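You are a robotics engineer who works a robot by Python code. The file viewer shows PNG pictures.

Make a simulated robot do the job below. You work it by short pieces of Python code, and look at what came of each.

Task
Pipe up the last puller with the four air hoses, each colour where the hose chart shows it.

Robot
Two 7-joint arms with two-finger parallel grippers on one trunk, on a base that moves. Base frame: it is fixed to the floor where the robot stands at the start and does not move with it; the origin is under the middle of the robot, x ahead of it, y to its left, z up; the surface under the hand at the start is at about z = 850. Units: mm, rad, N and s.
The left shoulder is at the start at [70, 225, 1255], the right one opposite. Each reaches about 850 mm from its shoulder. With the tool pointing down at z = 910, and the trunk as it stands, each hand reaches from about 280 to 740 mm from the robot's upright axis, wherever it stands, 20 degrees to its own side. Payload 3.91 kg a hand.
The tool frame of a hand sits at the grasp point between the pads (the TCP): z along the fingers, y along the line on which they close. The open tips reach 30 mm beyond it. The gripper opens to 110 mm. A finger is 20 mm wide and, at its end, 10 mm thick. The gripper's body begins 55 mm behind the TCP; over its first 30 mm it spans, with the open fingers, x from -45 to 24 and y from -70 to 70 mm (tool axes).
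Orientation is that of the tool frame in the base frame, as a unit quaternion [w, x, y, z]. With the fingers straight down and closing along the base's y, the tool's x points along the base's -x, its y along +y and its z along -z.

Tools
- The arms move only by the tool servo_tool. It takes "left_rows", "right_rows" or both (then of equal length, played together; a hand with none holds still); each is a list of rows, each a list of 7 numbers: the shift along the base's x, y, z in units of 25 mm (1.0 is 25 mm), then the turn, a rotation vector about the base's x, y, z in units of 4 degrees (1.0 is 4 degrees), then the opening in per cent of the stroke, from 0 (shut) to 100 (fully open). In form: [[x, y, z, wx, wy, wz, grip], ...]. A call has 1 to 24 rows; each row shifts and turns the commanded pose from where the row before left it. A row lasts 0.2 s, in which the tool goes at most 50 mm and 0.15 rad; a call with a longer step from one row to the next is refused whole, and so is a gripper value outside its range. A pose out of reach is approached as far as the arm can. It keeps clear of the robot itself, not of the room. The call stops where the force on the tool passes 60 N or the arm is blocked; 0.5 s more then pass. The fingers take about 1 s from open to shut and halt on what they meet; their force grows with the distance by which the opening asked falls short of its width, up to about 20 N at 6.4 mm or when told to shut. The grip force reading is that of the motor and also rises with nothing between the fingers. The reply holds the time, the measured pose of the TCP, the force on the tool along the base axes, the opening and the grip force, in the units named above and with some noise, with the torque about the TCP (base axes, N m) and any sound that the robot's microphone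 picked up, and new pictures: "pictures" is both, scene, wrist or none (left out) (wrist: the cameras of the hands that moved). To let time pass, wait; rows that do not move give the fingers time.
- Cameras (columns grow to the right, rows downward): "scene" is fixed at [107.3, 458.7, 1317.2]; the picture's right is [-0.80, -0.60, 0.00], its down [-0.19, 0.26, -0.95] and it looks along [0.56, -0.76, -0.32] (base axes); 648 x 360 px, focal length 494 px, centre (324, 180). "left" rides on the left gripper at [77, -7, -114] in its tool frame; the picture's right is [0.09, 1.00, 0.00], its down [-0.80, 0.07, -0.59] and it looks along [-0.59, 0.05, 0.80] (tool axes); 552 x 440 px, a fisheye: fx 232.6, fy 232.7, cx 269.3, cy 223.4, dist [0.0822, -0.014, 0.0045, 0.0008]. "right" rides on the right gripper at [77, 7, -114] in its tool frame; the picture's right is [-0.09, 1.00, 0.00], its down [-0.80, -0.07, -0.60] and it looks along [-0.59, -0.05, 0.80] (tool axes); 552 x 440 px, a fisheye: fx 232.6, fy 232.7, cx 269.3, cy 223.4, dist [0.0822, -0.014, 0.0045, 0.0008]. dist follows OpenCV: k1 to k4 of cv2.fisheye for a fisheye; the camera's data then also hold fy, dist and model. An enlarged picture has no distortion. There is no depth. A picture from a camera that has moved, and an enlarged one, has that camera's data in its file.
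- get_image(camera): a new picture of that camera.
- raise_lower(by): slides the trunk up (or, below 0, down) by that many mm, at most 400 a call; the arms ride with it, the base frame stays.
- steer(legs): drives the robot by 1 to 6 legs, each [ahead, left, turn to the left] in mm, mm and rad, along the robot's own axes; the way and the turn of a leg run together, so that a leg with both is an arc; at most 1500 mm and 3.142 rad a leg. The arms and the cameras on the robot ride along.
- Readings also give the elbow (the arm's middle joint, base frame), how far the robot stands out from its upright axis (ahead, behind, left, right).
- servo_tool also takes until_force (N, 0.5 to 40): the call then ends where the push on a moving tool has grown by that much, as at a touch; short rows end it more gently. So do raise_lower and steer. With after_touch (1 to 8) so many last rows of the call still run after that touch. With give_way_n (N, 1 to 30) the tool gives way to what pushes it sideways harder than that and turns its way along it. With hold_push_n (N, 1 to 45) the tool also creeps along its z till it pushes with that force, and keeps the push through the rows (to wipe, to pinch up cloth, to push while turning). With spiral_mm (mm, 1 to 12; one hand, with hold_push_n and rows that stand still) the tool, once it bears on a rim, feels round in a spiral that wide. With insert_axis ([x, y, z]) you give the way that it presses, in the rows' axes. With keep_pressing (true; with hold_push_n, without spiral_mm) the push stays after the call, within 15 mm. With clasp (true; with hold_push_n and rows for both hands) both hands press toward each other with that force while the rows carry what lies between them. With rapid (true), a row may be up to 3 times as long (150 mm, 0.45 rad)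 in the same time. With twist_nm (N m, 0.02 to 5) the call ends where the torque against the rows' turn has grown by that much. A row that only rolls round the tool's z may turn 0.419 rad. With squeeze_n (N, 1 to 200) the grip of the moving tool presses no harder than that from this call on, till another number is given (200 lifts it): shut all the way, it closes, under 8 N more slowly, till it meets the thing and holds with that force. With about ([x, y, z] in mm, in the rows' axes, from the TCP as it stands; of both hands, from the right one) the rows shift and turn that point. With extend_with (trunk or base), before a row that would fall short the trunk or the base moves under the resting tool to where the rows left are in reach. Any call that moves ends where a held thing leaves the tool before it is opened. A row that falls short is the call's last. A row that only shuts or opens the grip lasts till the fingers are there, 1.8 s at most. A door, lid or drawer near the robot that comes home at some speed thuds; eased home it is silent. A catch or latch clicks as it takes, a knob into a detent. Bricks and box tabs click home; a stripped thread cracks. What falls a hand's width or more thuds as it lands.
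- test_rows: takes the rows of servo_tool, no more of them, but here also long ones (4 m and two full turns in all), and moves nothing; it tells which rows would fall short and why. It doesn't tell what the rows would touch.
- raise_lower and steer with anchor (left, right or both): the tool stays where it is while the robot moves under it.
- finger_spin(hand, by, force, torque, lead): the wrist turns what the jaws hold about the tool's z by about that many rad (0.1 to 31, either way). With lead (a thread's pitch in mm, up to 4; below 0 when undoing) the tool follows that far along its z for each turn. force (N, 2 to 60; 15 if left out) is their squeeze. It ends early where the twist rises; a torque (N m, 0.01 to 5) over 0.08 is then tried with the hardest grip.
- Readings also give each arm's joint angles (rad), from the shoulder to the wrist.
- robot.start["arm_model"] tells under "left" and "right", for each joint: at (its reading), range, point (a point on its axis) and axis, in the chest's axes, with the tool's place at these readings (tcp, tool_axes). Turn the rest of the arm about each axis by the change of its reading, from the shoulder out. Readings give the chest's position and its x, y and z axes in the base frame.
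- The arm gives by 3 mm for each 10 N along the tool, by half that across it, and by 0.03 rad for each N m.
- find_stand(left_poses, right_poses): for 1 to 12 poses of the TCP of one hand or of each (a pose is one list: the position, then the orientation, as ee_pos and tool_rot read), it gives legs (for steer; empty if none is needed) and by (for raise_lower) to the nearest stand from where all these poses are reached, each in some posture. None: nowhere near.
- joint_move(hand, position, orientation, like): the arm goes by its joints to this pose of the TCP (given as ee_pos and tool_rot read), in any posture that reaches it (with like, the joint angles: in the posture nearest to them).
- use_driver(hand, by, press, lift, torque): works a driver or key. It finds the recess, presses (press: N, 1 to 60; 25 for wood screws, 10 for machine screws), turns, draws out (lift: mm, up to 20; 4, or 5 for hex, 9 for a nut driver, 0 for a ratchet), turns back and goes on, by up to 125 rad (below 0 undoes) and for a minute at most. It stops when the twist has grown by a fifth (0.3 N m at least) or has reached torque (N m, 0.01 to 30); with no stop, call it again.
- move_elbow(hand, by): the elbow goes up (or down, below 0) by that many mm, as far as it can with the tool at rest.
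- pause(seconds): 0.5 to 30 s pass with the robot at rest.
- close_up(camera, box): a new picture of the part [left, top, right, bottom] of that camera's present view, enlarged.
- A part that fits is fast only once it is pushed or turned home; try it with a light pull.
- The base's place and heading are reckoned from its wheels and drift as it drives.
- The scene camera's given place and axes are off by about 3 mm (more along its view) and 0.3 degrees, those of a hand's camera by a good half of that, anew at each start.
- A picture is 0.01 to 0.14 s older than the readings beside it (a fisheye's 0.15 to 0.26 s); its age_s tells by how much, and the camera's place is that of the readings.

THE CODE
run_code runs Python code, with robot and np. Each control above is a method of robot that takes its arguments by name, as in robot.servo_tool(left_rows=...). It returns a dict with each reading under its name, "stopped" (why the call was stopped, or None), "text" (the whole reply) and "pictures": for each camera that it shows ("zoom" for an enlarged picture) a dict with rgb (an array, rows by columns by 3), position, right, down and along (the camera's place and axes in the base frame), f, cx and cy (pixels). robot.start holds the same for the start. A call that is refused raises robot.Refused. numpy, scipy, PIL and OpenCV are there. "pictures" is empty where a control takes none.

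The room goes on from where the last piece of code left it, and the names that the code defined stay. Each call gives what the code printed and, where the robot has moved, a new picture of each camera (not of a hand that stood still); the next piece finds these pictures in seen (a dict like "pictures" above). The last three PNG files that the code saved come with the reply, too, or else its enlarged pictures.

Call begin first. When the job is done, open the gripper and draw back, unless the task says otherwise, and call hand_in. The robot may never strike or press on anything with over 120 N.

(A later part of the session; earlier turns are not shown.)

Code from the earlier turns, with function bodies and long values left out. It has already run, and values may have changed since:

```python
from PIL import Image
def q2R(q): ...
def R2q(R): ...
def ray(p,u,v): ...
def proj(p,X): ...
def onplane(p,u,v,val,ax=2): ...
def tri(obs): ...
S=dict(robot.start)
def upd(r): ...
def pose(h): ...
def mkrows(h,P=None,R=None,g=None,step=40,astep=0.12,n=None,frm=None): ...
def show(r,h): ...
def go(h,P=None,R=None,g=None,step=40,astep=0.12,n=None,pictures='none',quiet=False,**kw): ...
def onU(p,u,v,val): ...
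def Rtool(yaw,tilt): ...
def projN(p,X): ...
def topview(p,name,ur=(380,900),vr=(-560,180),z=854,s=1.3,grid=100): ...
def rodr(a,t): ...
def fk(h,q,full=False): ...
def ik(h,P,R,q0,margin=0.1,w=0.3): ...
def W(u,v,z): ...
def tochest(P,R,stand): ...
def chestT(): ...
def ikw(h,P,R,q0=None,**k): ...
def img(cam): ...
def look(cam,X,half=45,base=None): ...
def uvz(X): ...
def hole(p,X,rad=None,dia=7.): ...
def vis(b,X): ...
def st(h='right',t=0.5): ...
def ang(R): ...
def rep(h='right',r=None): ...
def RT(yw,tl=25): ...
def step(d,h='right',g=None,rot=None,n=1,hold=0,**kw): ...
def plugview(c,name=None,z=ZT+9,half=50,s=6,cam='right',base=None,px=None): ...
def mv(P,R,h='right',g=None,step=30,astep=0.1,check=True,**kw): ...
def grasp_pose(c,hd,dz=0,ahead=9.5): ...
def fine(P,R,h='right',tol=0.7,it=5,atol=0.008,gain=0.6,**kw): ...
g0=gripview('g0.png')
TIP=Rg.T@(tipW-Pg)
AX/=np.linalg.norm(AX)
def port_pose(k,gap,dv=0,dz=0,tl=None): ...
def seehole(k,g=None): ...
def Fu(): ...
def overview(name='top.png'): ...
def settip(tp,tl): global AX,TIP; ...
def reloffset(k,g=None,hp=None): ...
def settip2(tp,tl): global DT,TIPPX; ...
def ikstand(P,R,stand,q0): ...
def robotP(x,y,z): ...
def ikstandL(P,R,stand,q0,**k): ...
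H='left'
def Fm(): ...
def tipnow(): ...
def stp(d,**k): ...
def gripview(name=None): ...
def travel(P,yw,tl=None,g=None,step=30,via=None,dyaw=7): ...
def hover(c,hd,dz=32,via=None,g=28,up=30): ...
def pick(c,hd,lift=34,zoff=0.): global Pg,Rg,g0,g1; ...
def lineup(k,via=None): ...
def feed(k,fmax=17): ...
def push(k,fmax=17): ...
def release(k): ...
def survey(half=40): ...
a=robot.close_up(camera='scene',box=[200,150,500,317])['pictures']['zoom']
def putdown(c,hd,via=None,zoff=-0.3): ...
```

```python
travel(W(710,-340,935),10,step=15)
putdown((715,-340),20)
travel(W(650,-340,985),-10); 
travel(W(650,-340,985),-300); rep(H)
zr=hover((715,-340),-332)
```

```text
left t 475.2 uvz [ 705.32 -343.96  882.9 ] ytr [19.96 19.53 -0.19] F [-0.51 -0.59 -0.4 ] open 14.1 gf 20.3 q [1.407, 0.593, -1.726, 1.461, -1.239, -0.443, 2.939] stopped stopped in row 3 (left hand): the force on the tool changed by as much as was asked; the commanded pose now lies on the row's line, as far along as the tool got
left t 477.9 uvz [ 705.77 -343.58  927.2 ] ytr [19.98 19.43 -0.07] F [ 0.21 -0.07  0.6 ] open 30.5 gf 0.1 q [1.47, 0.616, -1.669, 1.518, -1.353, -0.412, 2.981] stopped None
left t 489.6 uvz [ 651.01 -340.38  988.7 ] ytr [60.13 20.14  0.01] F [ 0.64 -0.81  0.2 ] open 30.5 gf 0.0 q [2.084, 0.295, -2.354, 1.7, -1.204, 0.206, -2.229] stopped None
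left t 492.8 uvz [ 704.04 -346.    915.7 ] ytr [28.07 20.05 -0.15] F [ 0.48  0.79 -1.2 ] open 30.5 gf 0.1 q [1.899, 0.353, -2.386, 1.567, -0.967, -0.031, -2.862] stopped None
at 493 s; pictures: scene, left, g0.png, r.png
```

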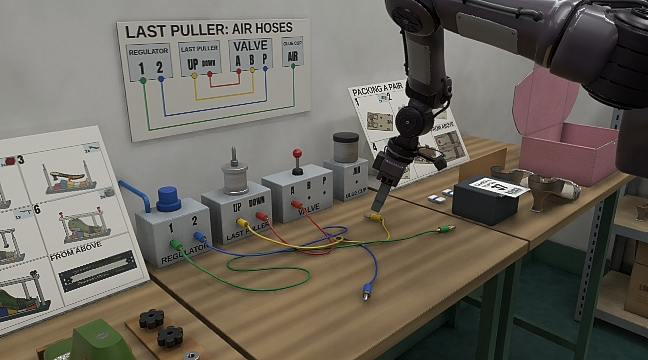

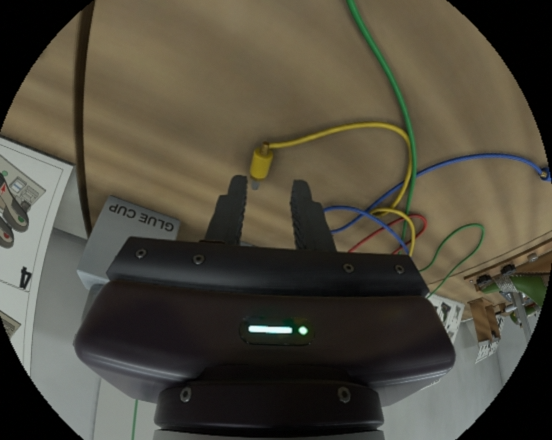

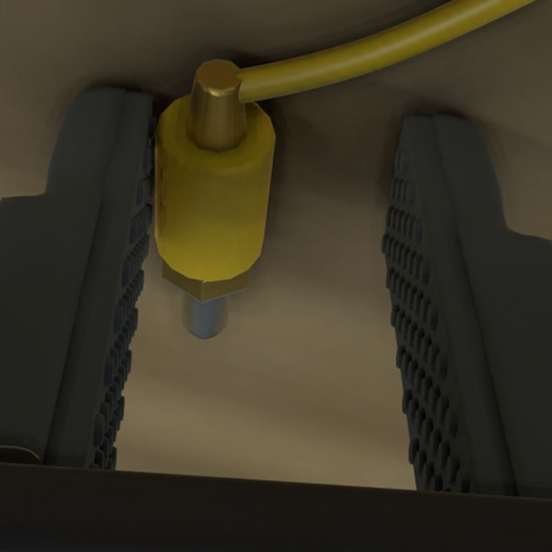

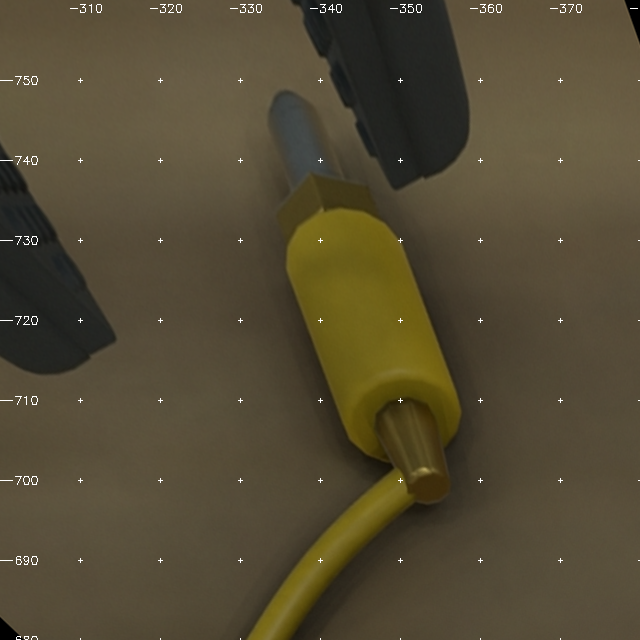

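```python
pick((717.3,-347),-336,zoff=-0.7)
travel(W(660,-340,1010),-300,step=15); rep(H)
def sview(name,box=[200,150,500,317]):
    a=robot.close_up(camera='scene',box=box)['pictures']['zoom']; Image.fromarray(a['rgb']).save(name)
travel(W(620,-340,1040),-170,step=15); rep(H); sview('a.png')
travel(W(660,-350,1010),-40,step=15); rep(H); sview('b.png'); g2=gripview('g2.png')
```

```text
left t 498.9 uvz [ 708.57 -350.72  882.7 ] ytr [23.98 19.97 -0.  ] F [0.1  0.62 0.7 ] open 30.5 gf 0.0 q [1.826, 0.323, -2.416, 1.504, -0.892, -0.059, -2.937] stopped None
err [-0.05  0.14  0.1 ]
left t 500.5 uvz [ 708.7 -350.9  883.1] ytr [23.91 20.15 -0.36] F [ 0.11 -0.08  0.6 ] open 13.8 gf 20.3 q [1.827, 0.328, -2.416, 1.511, -0.887, -0.066, -2.936] stopped None
left t 502.0 uvz [ 709.18 -350.11  916.7 ] ytr [23.92 20.04 -0.35] F [-0.85  0.26 -0.7 ] open 13.8 gf 19.5 q [1.906, 0.356, -2.395, 1.569, -0.935, -0.035, -2.932] stopped None
left t 504.2 uvz [ 661.23 -341.53 1009.4 ] ytr [60.19 20.03  0.31] F [-0.41  0.03  0.1 ] open 13.8 gf 19.8 q [2.056, 0.34, -2.25, 1.644, -1.318, 0.192, -2.311] stopped None
left t 508.7 uvz [ 619.9  -339.24 1041.  ] ytr [-170.17   20.28   -0.19] F [ 0.33  0.46 -0.1 ] open 13.8 gf 20.2 q [2.049, 0.51, -2.215, 1.494, -1.349, 0.77, -0.377] stopped None
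left t 513.7 uvz [ 659.97 -350.45 1010.5 ] ytr [-40.21  19.84  -0.1 ] F [ 1.15  0.39 -0.1 ] open 13.8 gf 20.5 q [1.785, 0.902, -1.841, 1.878, -1.121, -0.052, 2.016] stopped None
at 514 s; pictures: scene, left, a.png, b.png, g2.png
```

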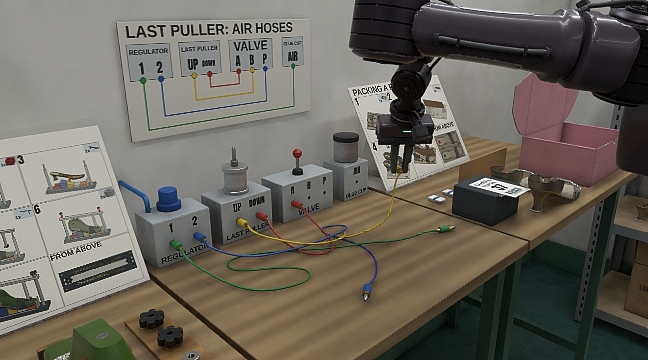

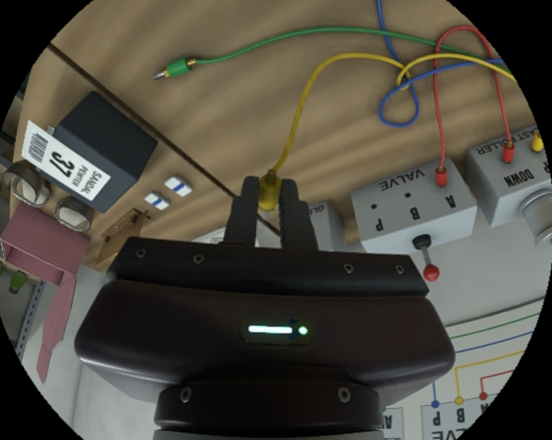

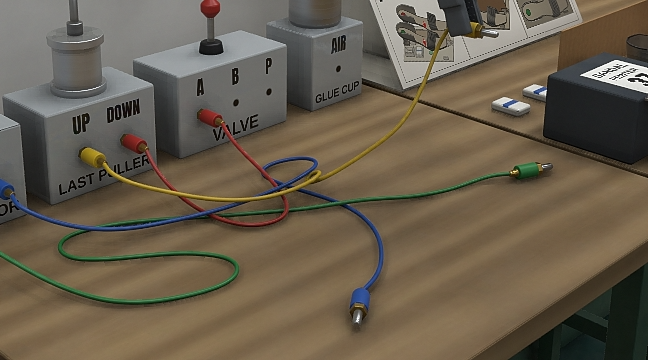

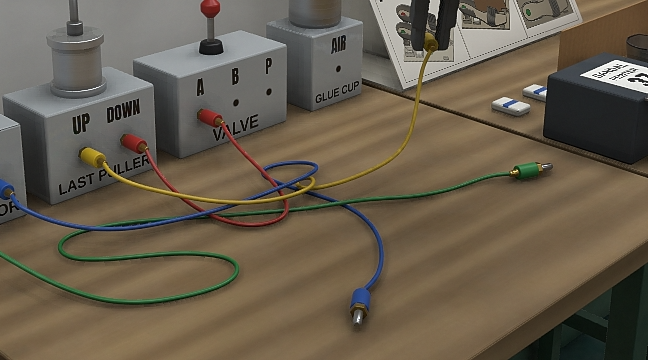

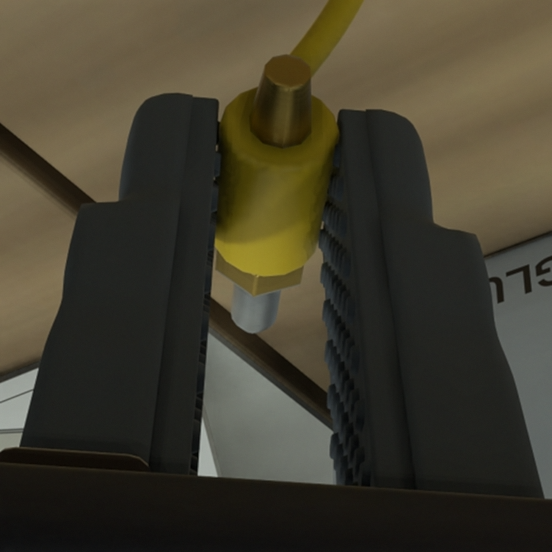

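```python
z=look(H,W(700,-235,870),55); Image.fromarray(z['rgb']).save('a.png')
sview('b.png',[300,210,390,260])
Image.fromarray(g0['rgb']).save('g0.png')
```

```text
at 514 s; pictures: a.png, b.png, g0.png
```

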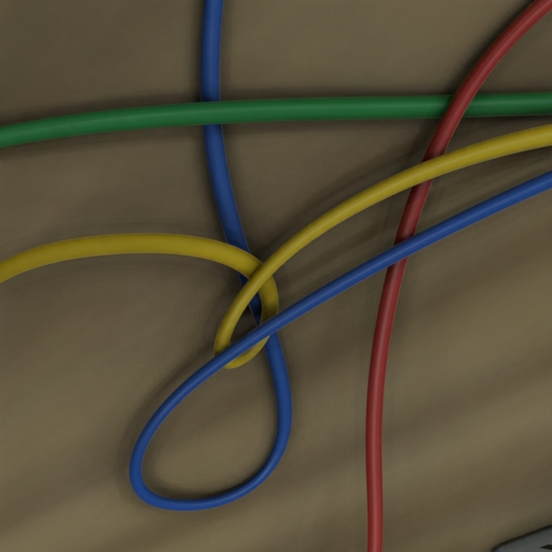

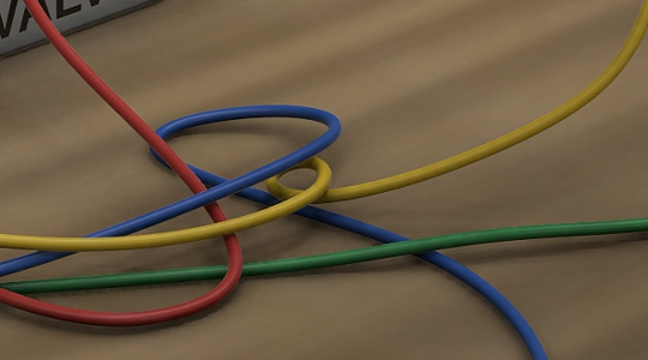

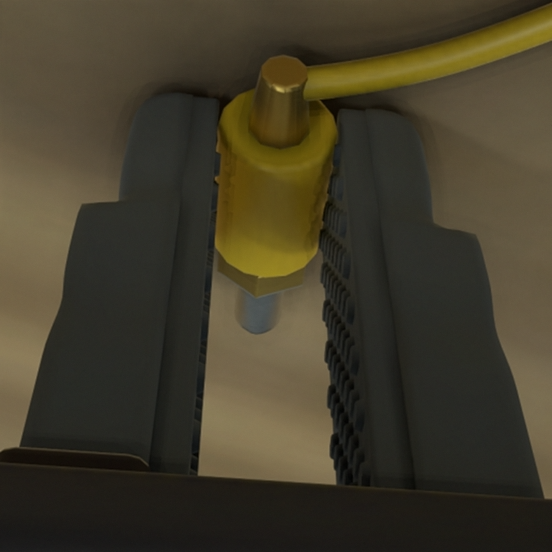

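```python
settip2((255,321),(285,72))
ANCH=W(813,-60,896)
def tailnow():
    P,R=pose(H); return P+R@(TIP-50*AX)
travel(W(560,-340,985),-135,step=15); rep(H); print(np.linalg.norm(tailnow()-ANCH))
d=tailnow()-ANCH; d/=np.linalg.norm(d); d=uvz(d)
ims=[]
for i in range(9):
    stp(d*12,n=4,hold=3,until_force=3); L=np.linalg.norm(tailnow()-ANCH); print(round(L),Fm(),S['stopped'])
    ims.append(robot.close_up(camera='scene',box=[230,180,470,270])['pictures']['zoom']['rgb'])
    if S['stopped'] or np.linalg.norm(Fm())>2.5: break
Image.fromarray(np.vstack(ims[-4:])).save('a.png')
```

```text
TIP [-28.63   1.02  36.49] AX [-0.94  0.    0.34] len 50.066379280721634 tilt 20.148585099405757
DT 183.7614035442115
left t 516.9 uvz [ 560.   -339.83  985.  ] ytr [-135.01   19.74    0.07] F [-0.11  0.08 -0.4 ] open 13.8 gf 19.9 q [1.894, 0.873, -2.04, 1.887, -1.161, 0.447, 0.414] stopped None
372.24787438545326
384 [ 0.25  0.47 -0.03] None
395 [-0.04 -0.06 -0.23] None
407 [-0.01  0.12 -0.03] None
418 [ 0.02 -0.11 -0.09] None
431 [-0.1  -0.08  0.1 ] None
445 [-0.09  0.19 -0.18] None
455 [ 0.47  0.49 -0.18] None
465 [ 0.36  1.   -0.61] None
478 [ 1.39  1.19 -0.67] None
at 531 s; pictures: scene, left, a.png
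```

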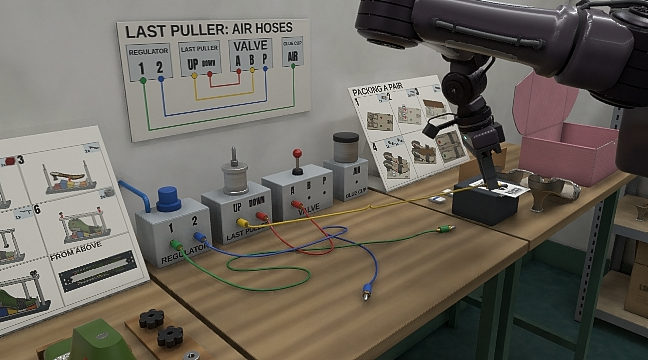

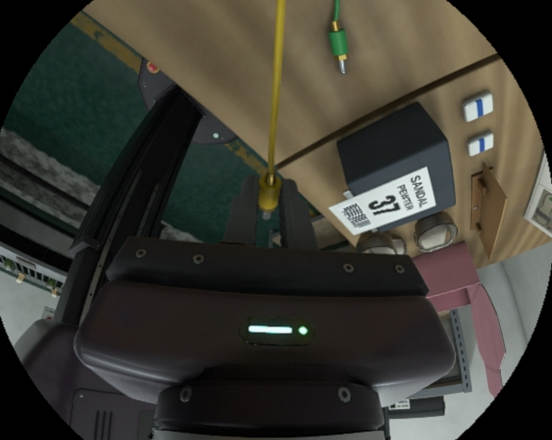

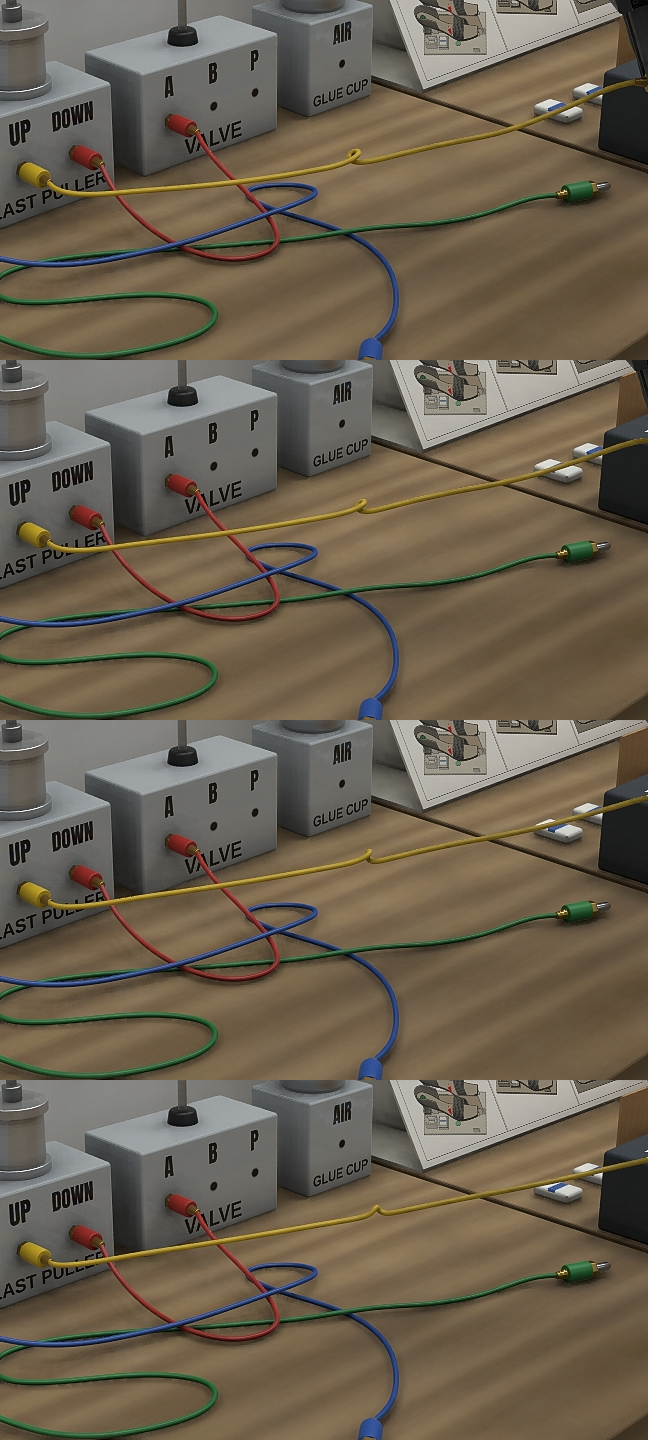

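```python
ims=[]
for i in range(5):
    stp(d*3.5,n=2,hold=3); L=np.linalg.norm(tailnow()-ANCH); print(round(L),Fm(),S['stopped'])
    if S['stopped'] or np.linalg.norm(Fm())>3.3: break
ims.append(robot.close_up(camera='scene',box=[230,180,470,270])['pictures']['zoom']['rgb'])
st(H,2.0); print(Fm())
ims.append(robot.close_up(camera='scene',box=[230,180,470,270])['pictures']['zoom']['rgb'])
stp(-d*70,n=7,hold=3); rep(H)
ims.append(robot.close_up(camera='scene',box=[230,180,470,270])['pictures']['zoom']['rgb'])
Image.fromarray(np.vstack(ims[-4:])).save('a.png'); gripview('g.png');
```

```text
484 [ 1.4   1.45 -0.44] None
484 [ 1.07  1.28 -0.82] None
488 [ 1.6   2.19 -0.62] None
491 [ 3.05  3.3  -0.9 ] None
[ 2.99  3.23 -1.06]
left t 539.8 uvz [ 526.91 -375.11  994.5 ] ytr [-135.14   19.82   -0.05] F [-0.3  -0.05 -0.1 ] open 13.8 gf 20.4 q [1.855, 0.838, -1.955, 1.995, -1.152, 0.396, 0.571] stopped None
at 540 s; pictures: scene, left, a.png, g.png
```

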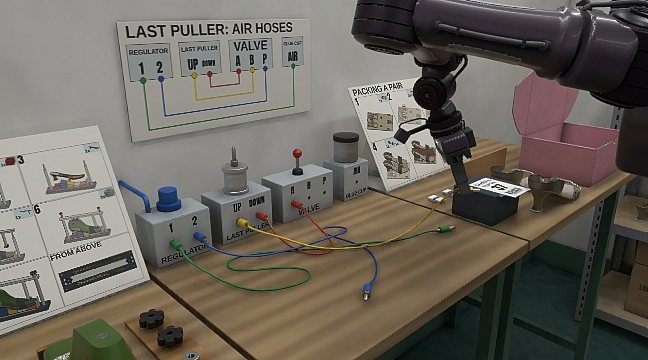

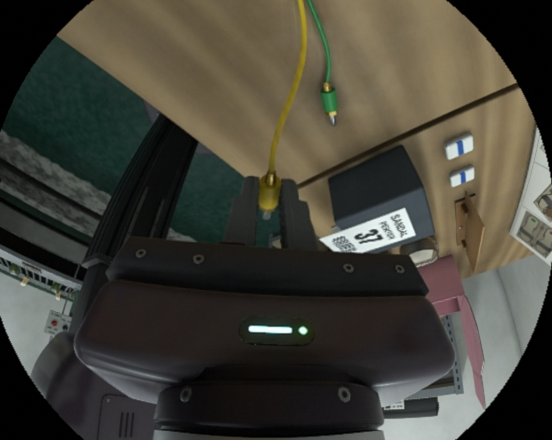

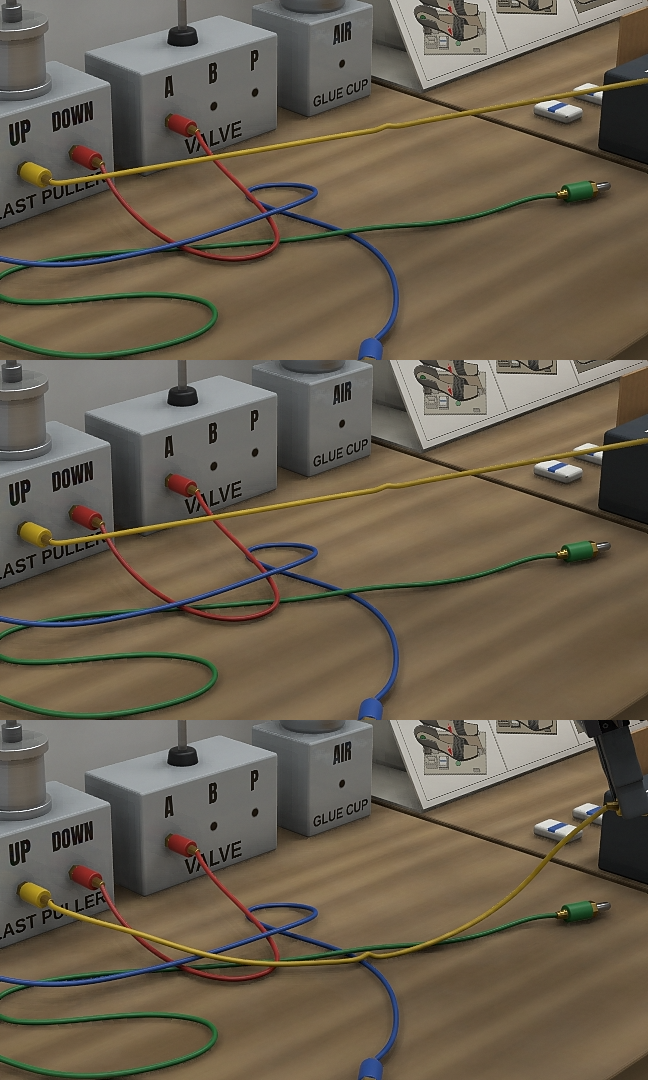

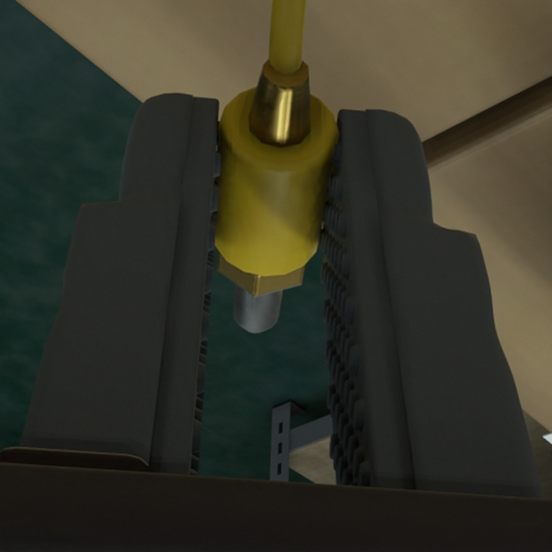

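```python
travel(W(690,-330,965),-40,step=15,via=[W(620,-370,980)])
TIPPX=(256,321)
off=lineup('B'); sview('b.png')
```

```text
left t 549.7 uvz [ 796.82 -259.89  920.7 ] ytr [-0.35 20.21  0.22] F [-0.05  0.9   0.3 ] open 13.8 gf 20.0 q [1.56, 0.717, -1.852, 1.251, -1.026, -0.154, 2.278] stopped None
tip-port [-14.19  -0.33  -0.34]
hole px [261.7 372.    7.8   6.4] hole-tip [14.19  1.81 -0.18]
at 550 s; pictures: scene, left, g.png, s1.png, b.png
```

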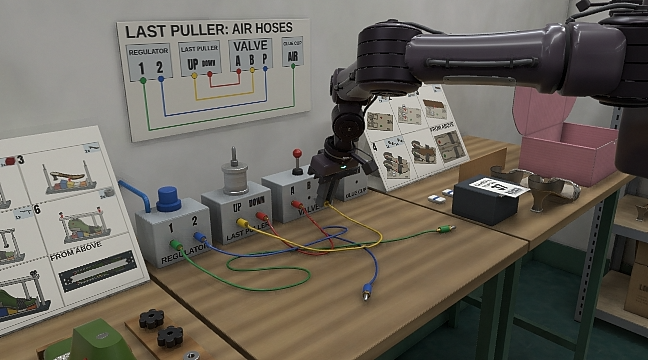

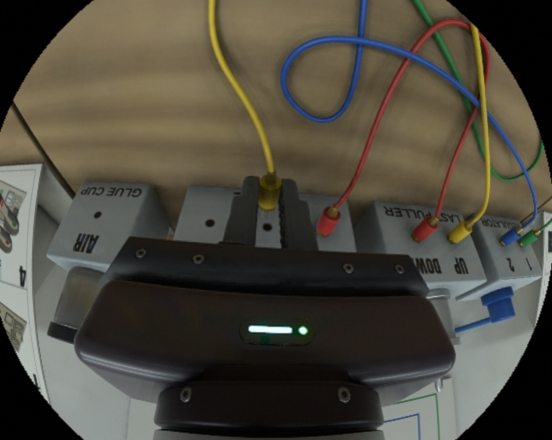

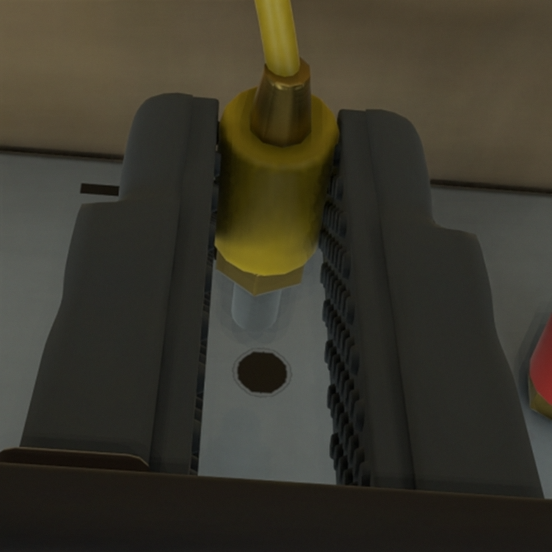

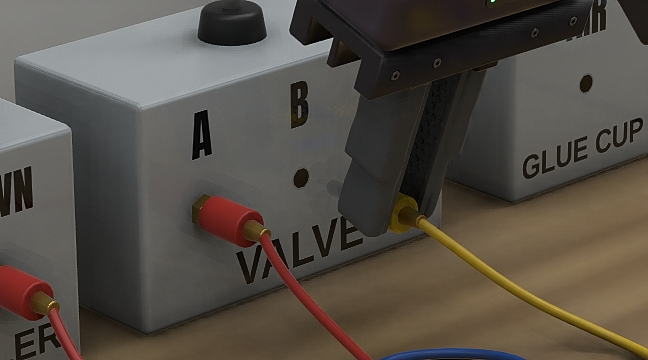

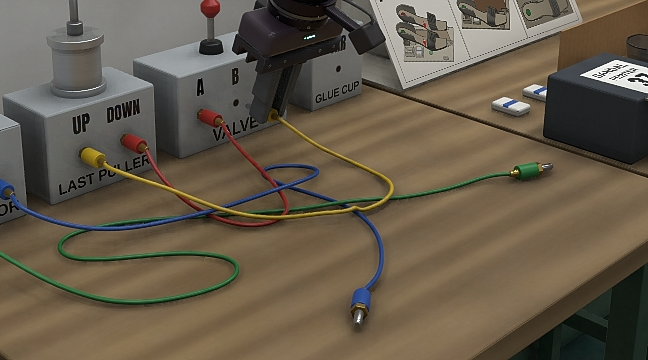

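```python
ok=feed('B'); print(ok); rep(H)
gripview('g.png')
if ok: release('B'); overview()
```

```text
tip [-4.18  0.67 -1.04] [0.11 0.17 0.41]
  tip [-3.26 -1.81 -0.54] [-0.48 -0.18 -0.66] []
  tip [-1.29 -0.88 -2.14] [-0.1   0.18 -0.33] []
  tip [ 0.5  -0.07 -0.34] [-0.25 -0.12 -0.33] []
  tip [ 1.42 -0.12  0.46] [ 0.1   0.1  -0.27] []
  tip [ 2.83 -0.12  0.61] [-0.75 -0.9  -1.33] []
  tip [ 5.25 -0.96  0.46] [-3.62 -0.6  -1.09] []
  tip [ 7.57  0.09 -0.26] [-2.7   0.43 -1.75] []
  tip [ 8.73 -0.15  0.24] [-2.89  0.69 -0.97] []
  tip [9.87 0.27 0.34] [-3.68  0.36 -1.35] []
  tip [11.76 -1.34  0.58] [-7.47 -0.19 -0.45] []
  tip [12.55  0.38  0.1 ] [-10.7   -0.35   1.67] []
  tip [16.38  0.27 -0.82] [-8.7   0.68  1.41] ['heard: snap']
  tip [14.97  0.11  0.18] [-9.58 -0.32  1.01] []
True
left t 567.8 uvz [ 826.24 -258.17  921.1 ] ytr [-0.01 19.63  0.12] F [-9.32 -0.63  0.9 ] open 13.8 gf 19.6 q [1.557, 0.607, -1.881, 1.037, -1.014, -0.056, 2.211] stopped None
pull test [14.97  0.09  0.26] [ 6.37 -0.38 -3.78]
left t 575.0 uvz [ 826.63 -258.1   920.7 ] ytr [-0.06 20.12 -0.07] F [-0.03  0.2   0.7 ] open 28.6 gf 0.0 q [1.557, 0.623, -1.873, 1.066, -1.009, -0.075, 2.22] stopped None
left t 577.7 uvz [ 767.03 -261.78  985.5 ] ytr [-0.06 20.12 -0.07] F [-1.04 -0.48  0.4 ] open 28.6 gf 0.1 q [1.676, 0.824, -1.791, 1.461, -1.19, -0.171, 2.374] stopped None
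at 578 s; pictures: scene, left, g.png, s1.png, top.png
```

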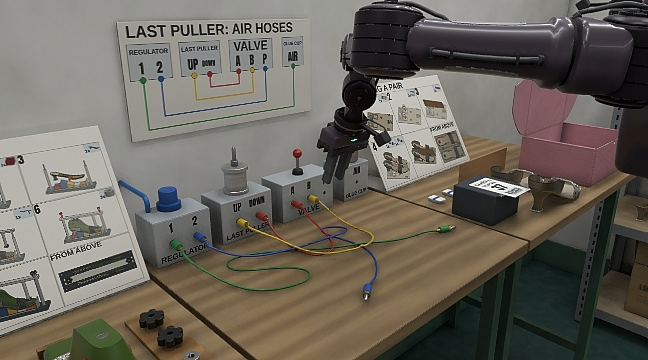

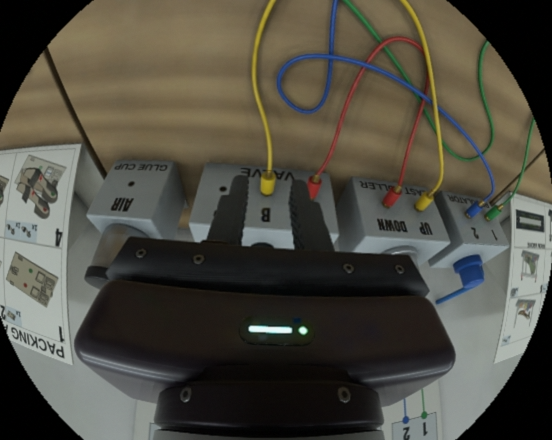

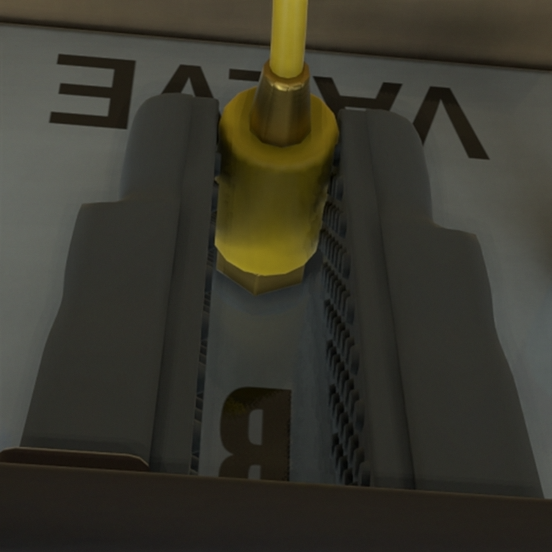

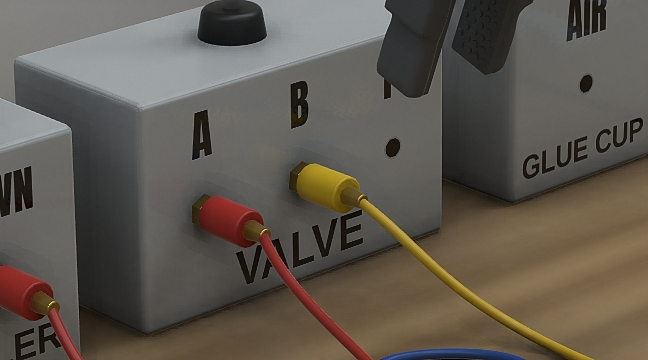

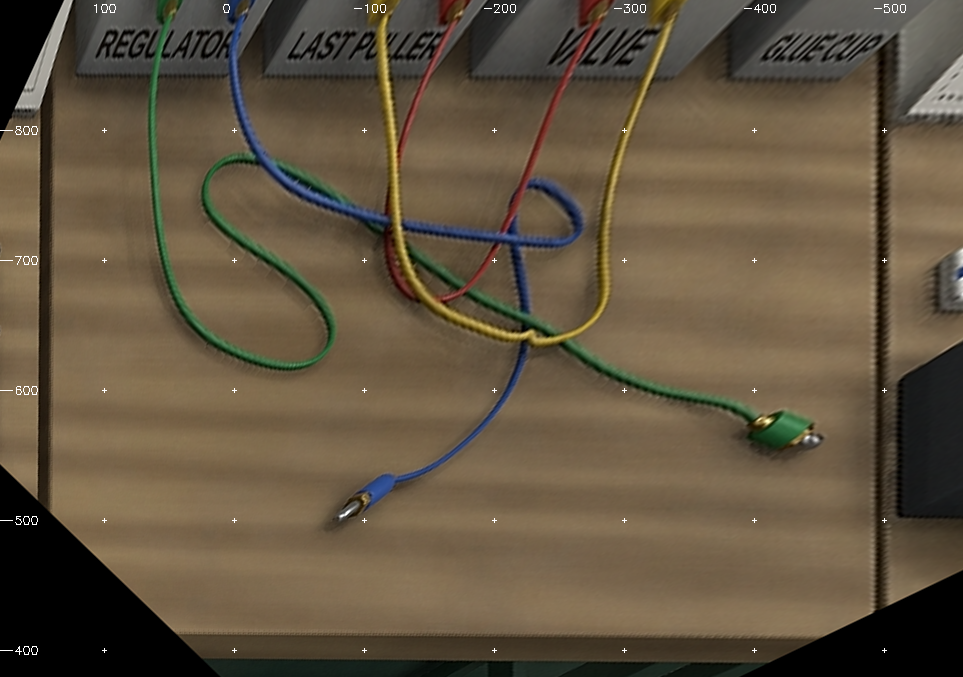

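```python
zr=hover((573,-412),-114,via=[W(680,-330,990)])
for c,hd in [((490,40),-250),((500,60),-230),((520,-95),-232)]:
    for dz in (0,60):
        P,R=grasp_pose(c,hd,dz); print(c,dz,ikw(H,P,R,[1.8,1.1,-2.3,1.8,-1.3,0,-2],margin=0.03))
```

```text
left t 583.2 uvz [ 576.28 -405.15  916.1 ] ytr [-113.8    20.26    0.18] F [-0.48 -0.79 -0.1 ] open 30.7 gf 0.0 q [1.66, 0.744, -1.983, 1.792, -0.953, 0.232, 0.819] stopped None
(490, 40) 0 (array([ 0.66,  1.56, -1.07,  1.82, -1.43, -0.35, -2.33]), np.float64(0.0014563575480506393))
(490, 40) 60 (array([ 2.16,  1.49, -2.54,  1.78, -1.44, -0.28, -2.32]), np.float64(46.80532513424249))
(500, 60) 0 (array([ 1.8 ,  1.47, -2.23,  1.62, -1.44, -0.18, -2.1 ]), np.float64(0.002216105233733207))
(500, 60) 60 (array([ 2.13,  1.41, -2.54,  1.6 , -1.44, -0.1 , -2.1 ]), np.float64(41.50607881735065))
(520, -95) 0 (array([ 1.81,  1.09, -2.31,  1.83, -1.39, -0.04, -1.6 ]), np.float64(0.0005335374589385752))
(520, -95) 60 (array([ 2.13,  1.08, -2.5 ,  1.93, -1.44,  0.09, -1.58]), np.float64(0.0006469299374678108))
at 583 s; pictures: scene, left, r.png
```

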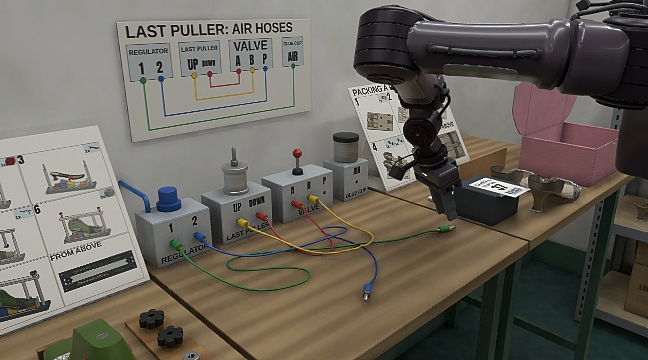

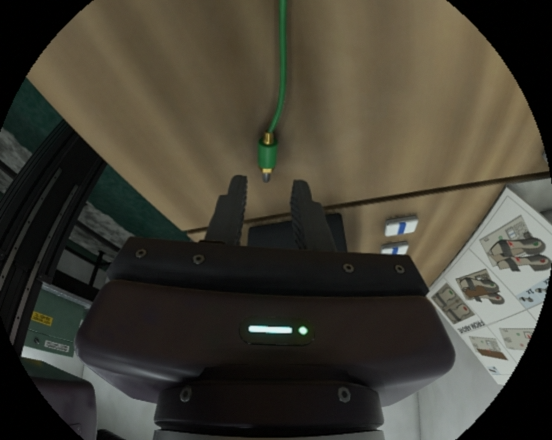

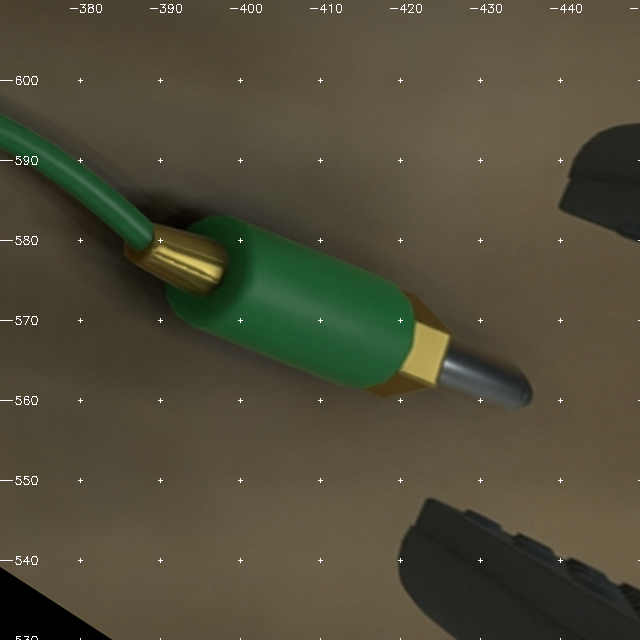

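```python
pick((572.7,-405.1),-111.7,zoff=-0.7)
travel(W(480,-330,935),-140,tl=12,step=15); rep(H); sview('a.png')
travel(W(460,-180,1030),-190,tl=0,step=15); rep(H); sview('b.png')
Image.fromarray(g0['rgb']).save('g0.png')
```

```text
left t 593.1 uvz [ 575.34 -396.39  883.  ] ytr [-111.72   20.17   -0.14] F [-0.15  0.89 -0.3 ] open 30.7 gf 0.1 q [1.585, 0.75, -1.998, 1.759, -0.904, 0.18, 0.803] stopped None
err [-0.88 -0.11  0.4 ]
left t 594.5 uvz [ 575.5  -396.16  883.3 ] ytr [-111.78   20.25   -0.18] F [-0.15 -0.33  0.4 ] open 13.6 gf 19.5 q [1.585, 0.75, -1.997, 1.759, -0.906, 0.182, 0.803] stopped None
left t 595.8 uvz [ 577.64 -397.42  916.9 ] ytr [-111.85   20.21   -0.01] F [-0.69  0.49 -1.  ] open 13.6 gf 19.9 q [1.677, 0.771, -1.993, 1.815, -0.949, 0.229, 0.85] stopped None
left t 598.2 uvz [ 478.39 -327.49  935.8 ] ytr [-139.92   11.81    0.09] F [-0.2  -0.03  0.7 ] open 13.6 gf 19.7 q [1.838, 0.942, -2.098, 2.203, -1.126, 0.124, 0.517] stopped None
NOT MOVED: left hand would fall short: row 11, 12 (row 11: joint 3, 5 at its end (1 is at the shoulder); short by 5.0 mm and 0.017 rad; another posture of the arm reaches the last pose; with extend_with the robot looks for a place from which the rows are in reach)
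Traceback (most recent call last):
  File "code72", line 3, in <module>
    travel(W(460,-180,1030),-190,tl=0,step=15); rep(H); sview('b.png')
    ~~~~~~^^^^^^^^^^^^^^^^^^^^^^^^^^^^^^^^^^^^
  File "code57", line 23, in travel
    if 'every row is in reach' not in t: print('NOT MOVED:',t); raise RuntimeError('reach')
                                                                ^^^^^^^^^^^^^^^^^^^^^^^^^^^
RuntimeError: reach
at 598 s; pictures: scene, left, g0.png, g1.png, a.png
```

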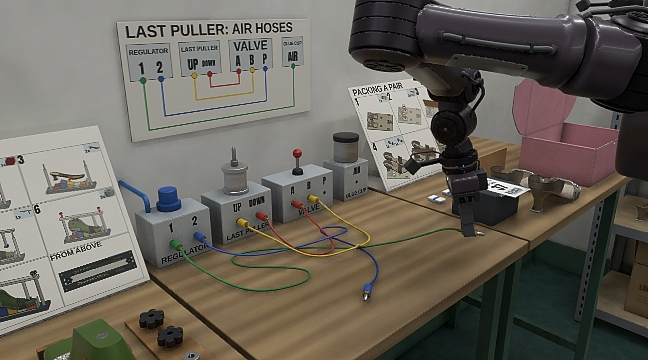

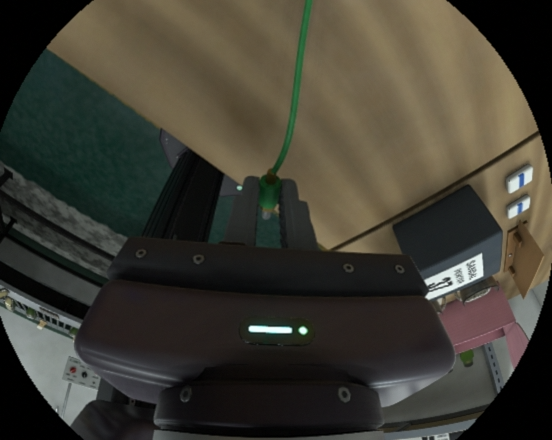

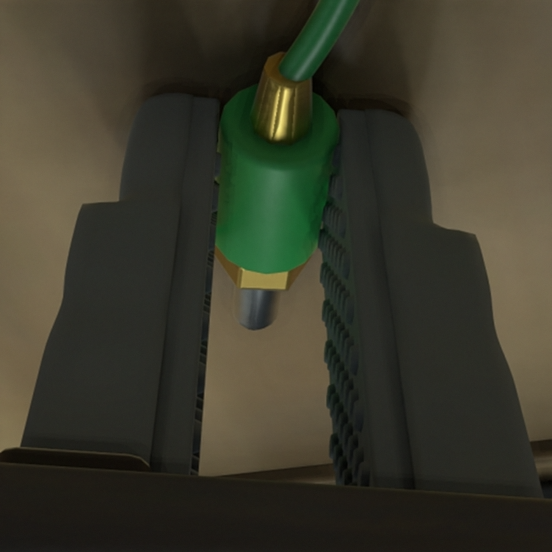

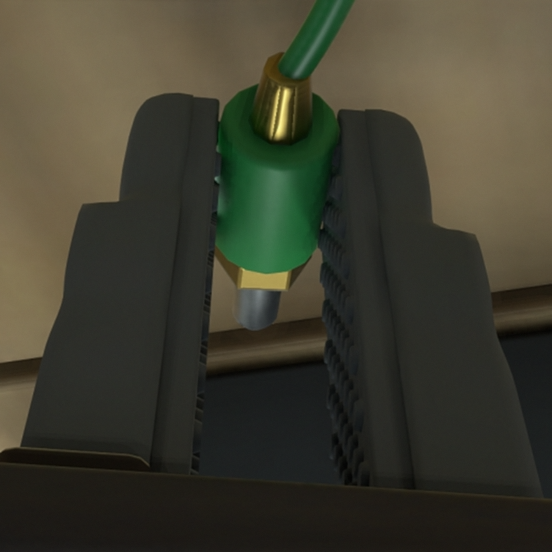

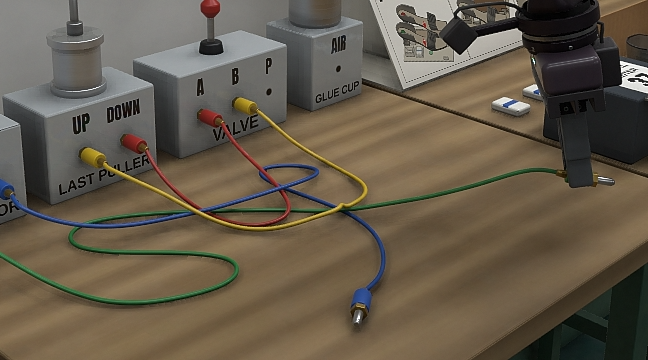

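```python
settip2((256,317),(285,68))
travel(W(440,-220,950),-175,tl=-12,step=15); rep(H); sview('a.png')
travel(W(420,-90,1000),-200,tl=-20,step=15); rep(H); sview('b.png',[200,170,500,337])
```

```text
TIP [-27.6   -1.5   36.41] AX [-0.94  0.01  0.35] len 49.7288186450461 tilt 20.246473401432446
DT 182.93279830102782
NOT MOVED: left hand would fall short: row 7, 8 (row 7: joint 4 at its end (1 is at the shoulder); short by 7.0 mm and 0.035 rad; the last pose is in reach with the trunk moved by 50.0 mm; with extend_with the robot looks for a place from which the rows are in reach)
Traceback (most recent call last):
  File "code73", line 2, in <module>
    travel(W(440,-220,950),-175,tl=-12,step=15); rep(H); sview('a.png')
    ~~~~~~^^^^^^^^^^^^^^^^^^^^^^^^^^^^^^^^^^^^^
  File "code57", line 23, in travel
    if 'every row is in reach' not in t: print('NOT MOVED:',t); raise RuntimeError('reach')
                                                                ^^^^^^^^^^^^^^^^^^^^^^^^^^^
RuntimeError: reach
at 598 s; pictures: scene
```

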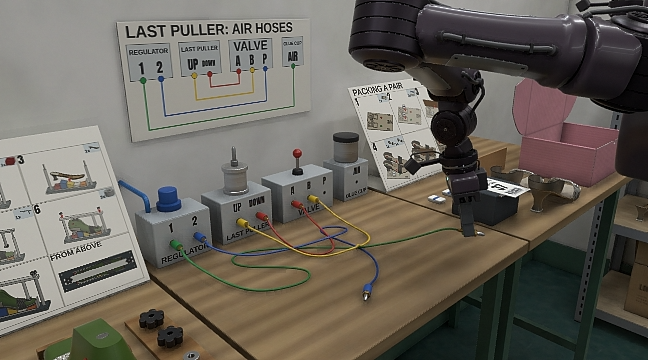

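```python
r=upd(robot.raise_lower(by=70,anchor='left')); rep(H); print(S['chest position'])
travel(W(455,-220,945),-175,tl=0,step=15); rep(H); sview('a.png')
travel(W(440,-80,990),-200,tl=-3,step=15); rep(H); sview('b.png',[200,170,500,337])
```

```text
left t 600.0 uvz [ 477.79 -328.2   934.4 ] ytr [-139.92   11.81    0.09] F [-0.16 -0.23  0.4 ] open 13.5 gf 20.3 q [1.679, 0.873, -2.182, 2.084, -0.979, -0.003, 0.435] stopped None
[42.1, -450.4, 1322.3]
left t 602.3 uvz [ 456.51 -220.42  946.1 ] ytr [-174.96    0.22    0.12] F [ 0.54 -0.21  0.2 ] open 13.5 gf 20.1 q [1.689, 1.283, -2.164, 2.293, -1.175, -0.283, -0.365] stopped None
left t 604.9 uvz [439.4  -78.41 988.7 ] ytr [160.07  -2.89   0.19] F [-0.61 -0.61 -0.2 ] open 13.5 gf 20.1 q [1.593, 1.922, -1.88, 2.283, -1.3, -0.202, -1.412] stopped None
at 605 s; pictures: scene, right, left, a.png, b.png
```

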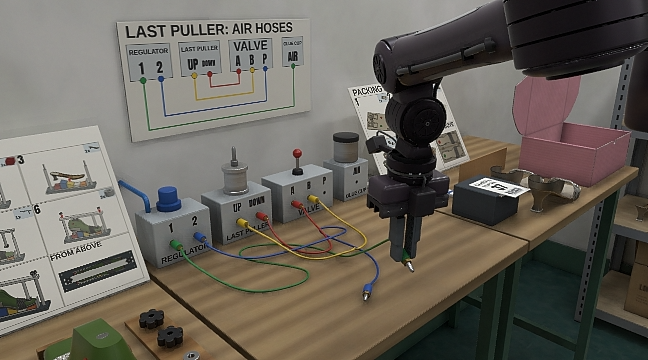

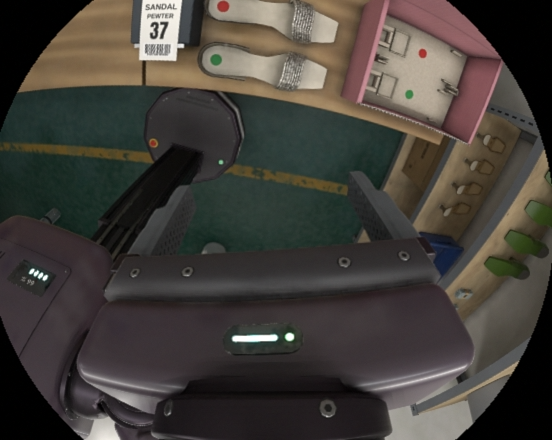

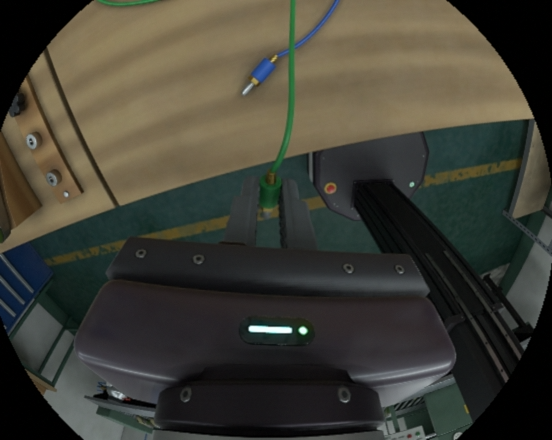

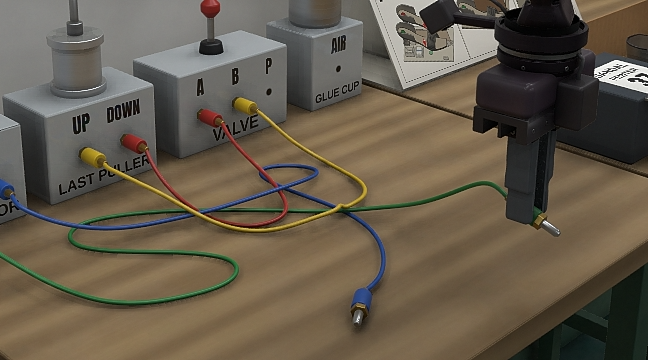

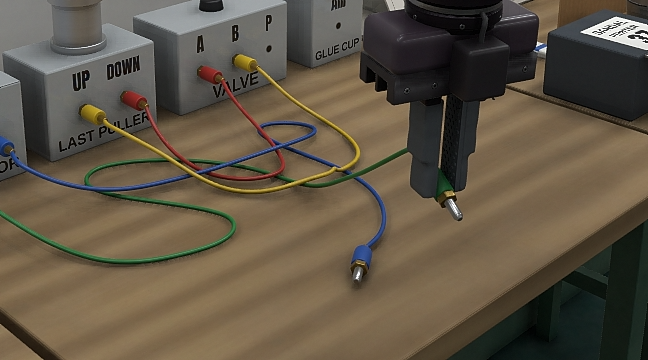

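```python
travel(W(460,60,1030),-235,tl=0,step=15); rep(H); overview('top.png')
z=img(H); topview(z,'top2.png',z=856);
```

```text
left t 608.4 uvz [ 461.59   59.46 1029.9 ] ytr [124.88  -0.13  -0.22] F [ 0.05 -0.9   0.2 ] open 13.5 gf 20.1 q [1.005, 1.993, -1.309, 1.932, -1.243, 0.113, -2.367] stopped None
at 608 s; pictures: scene, left, top.png, top2.png
```

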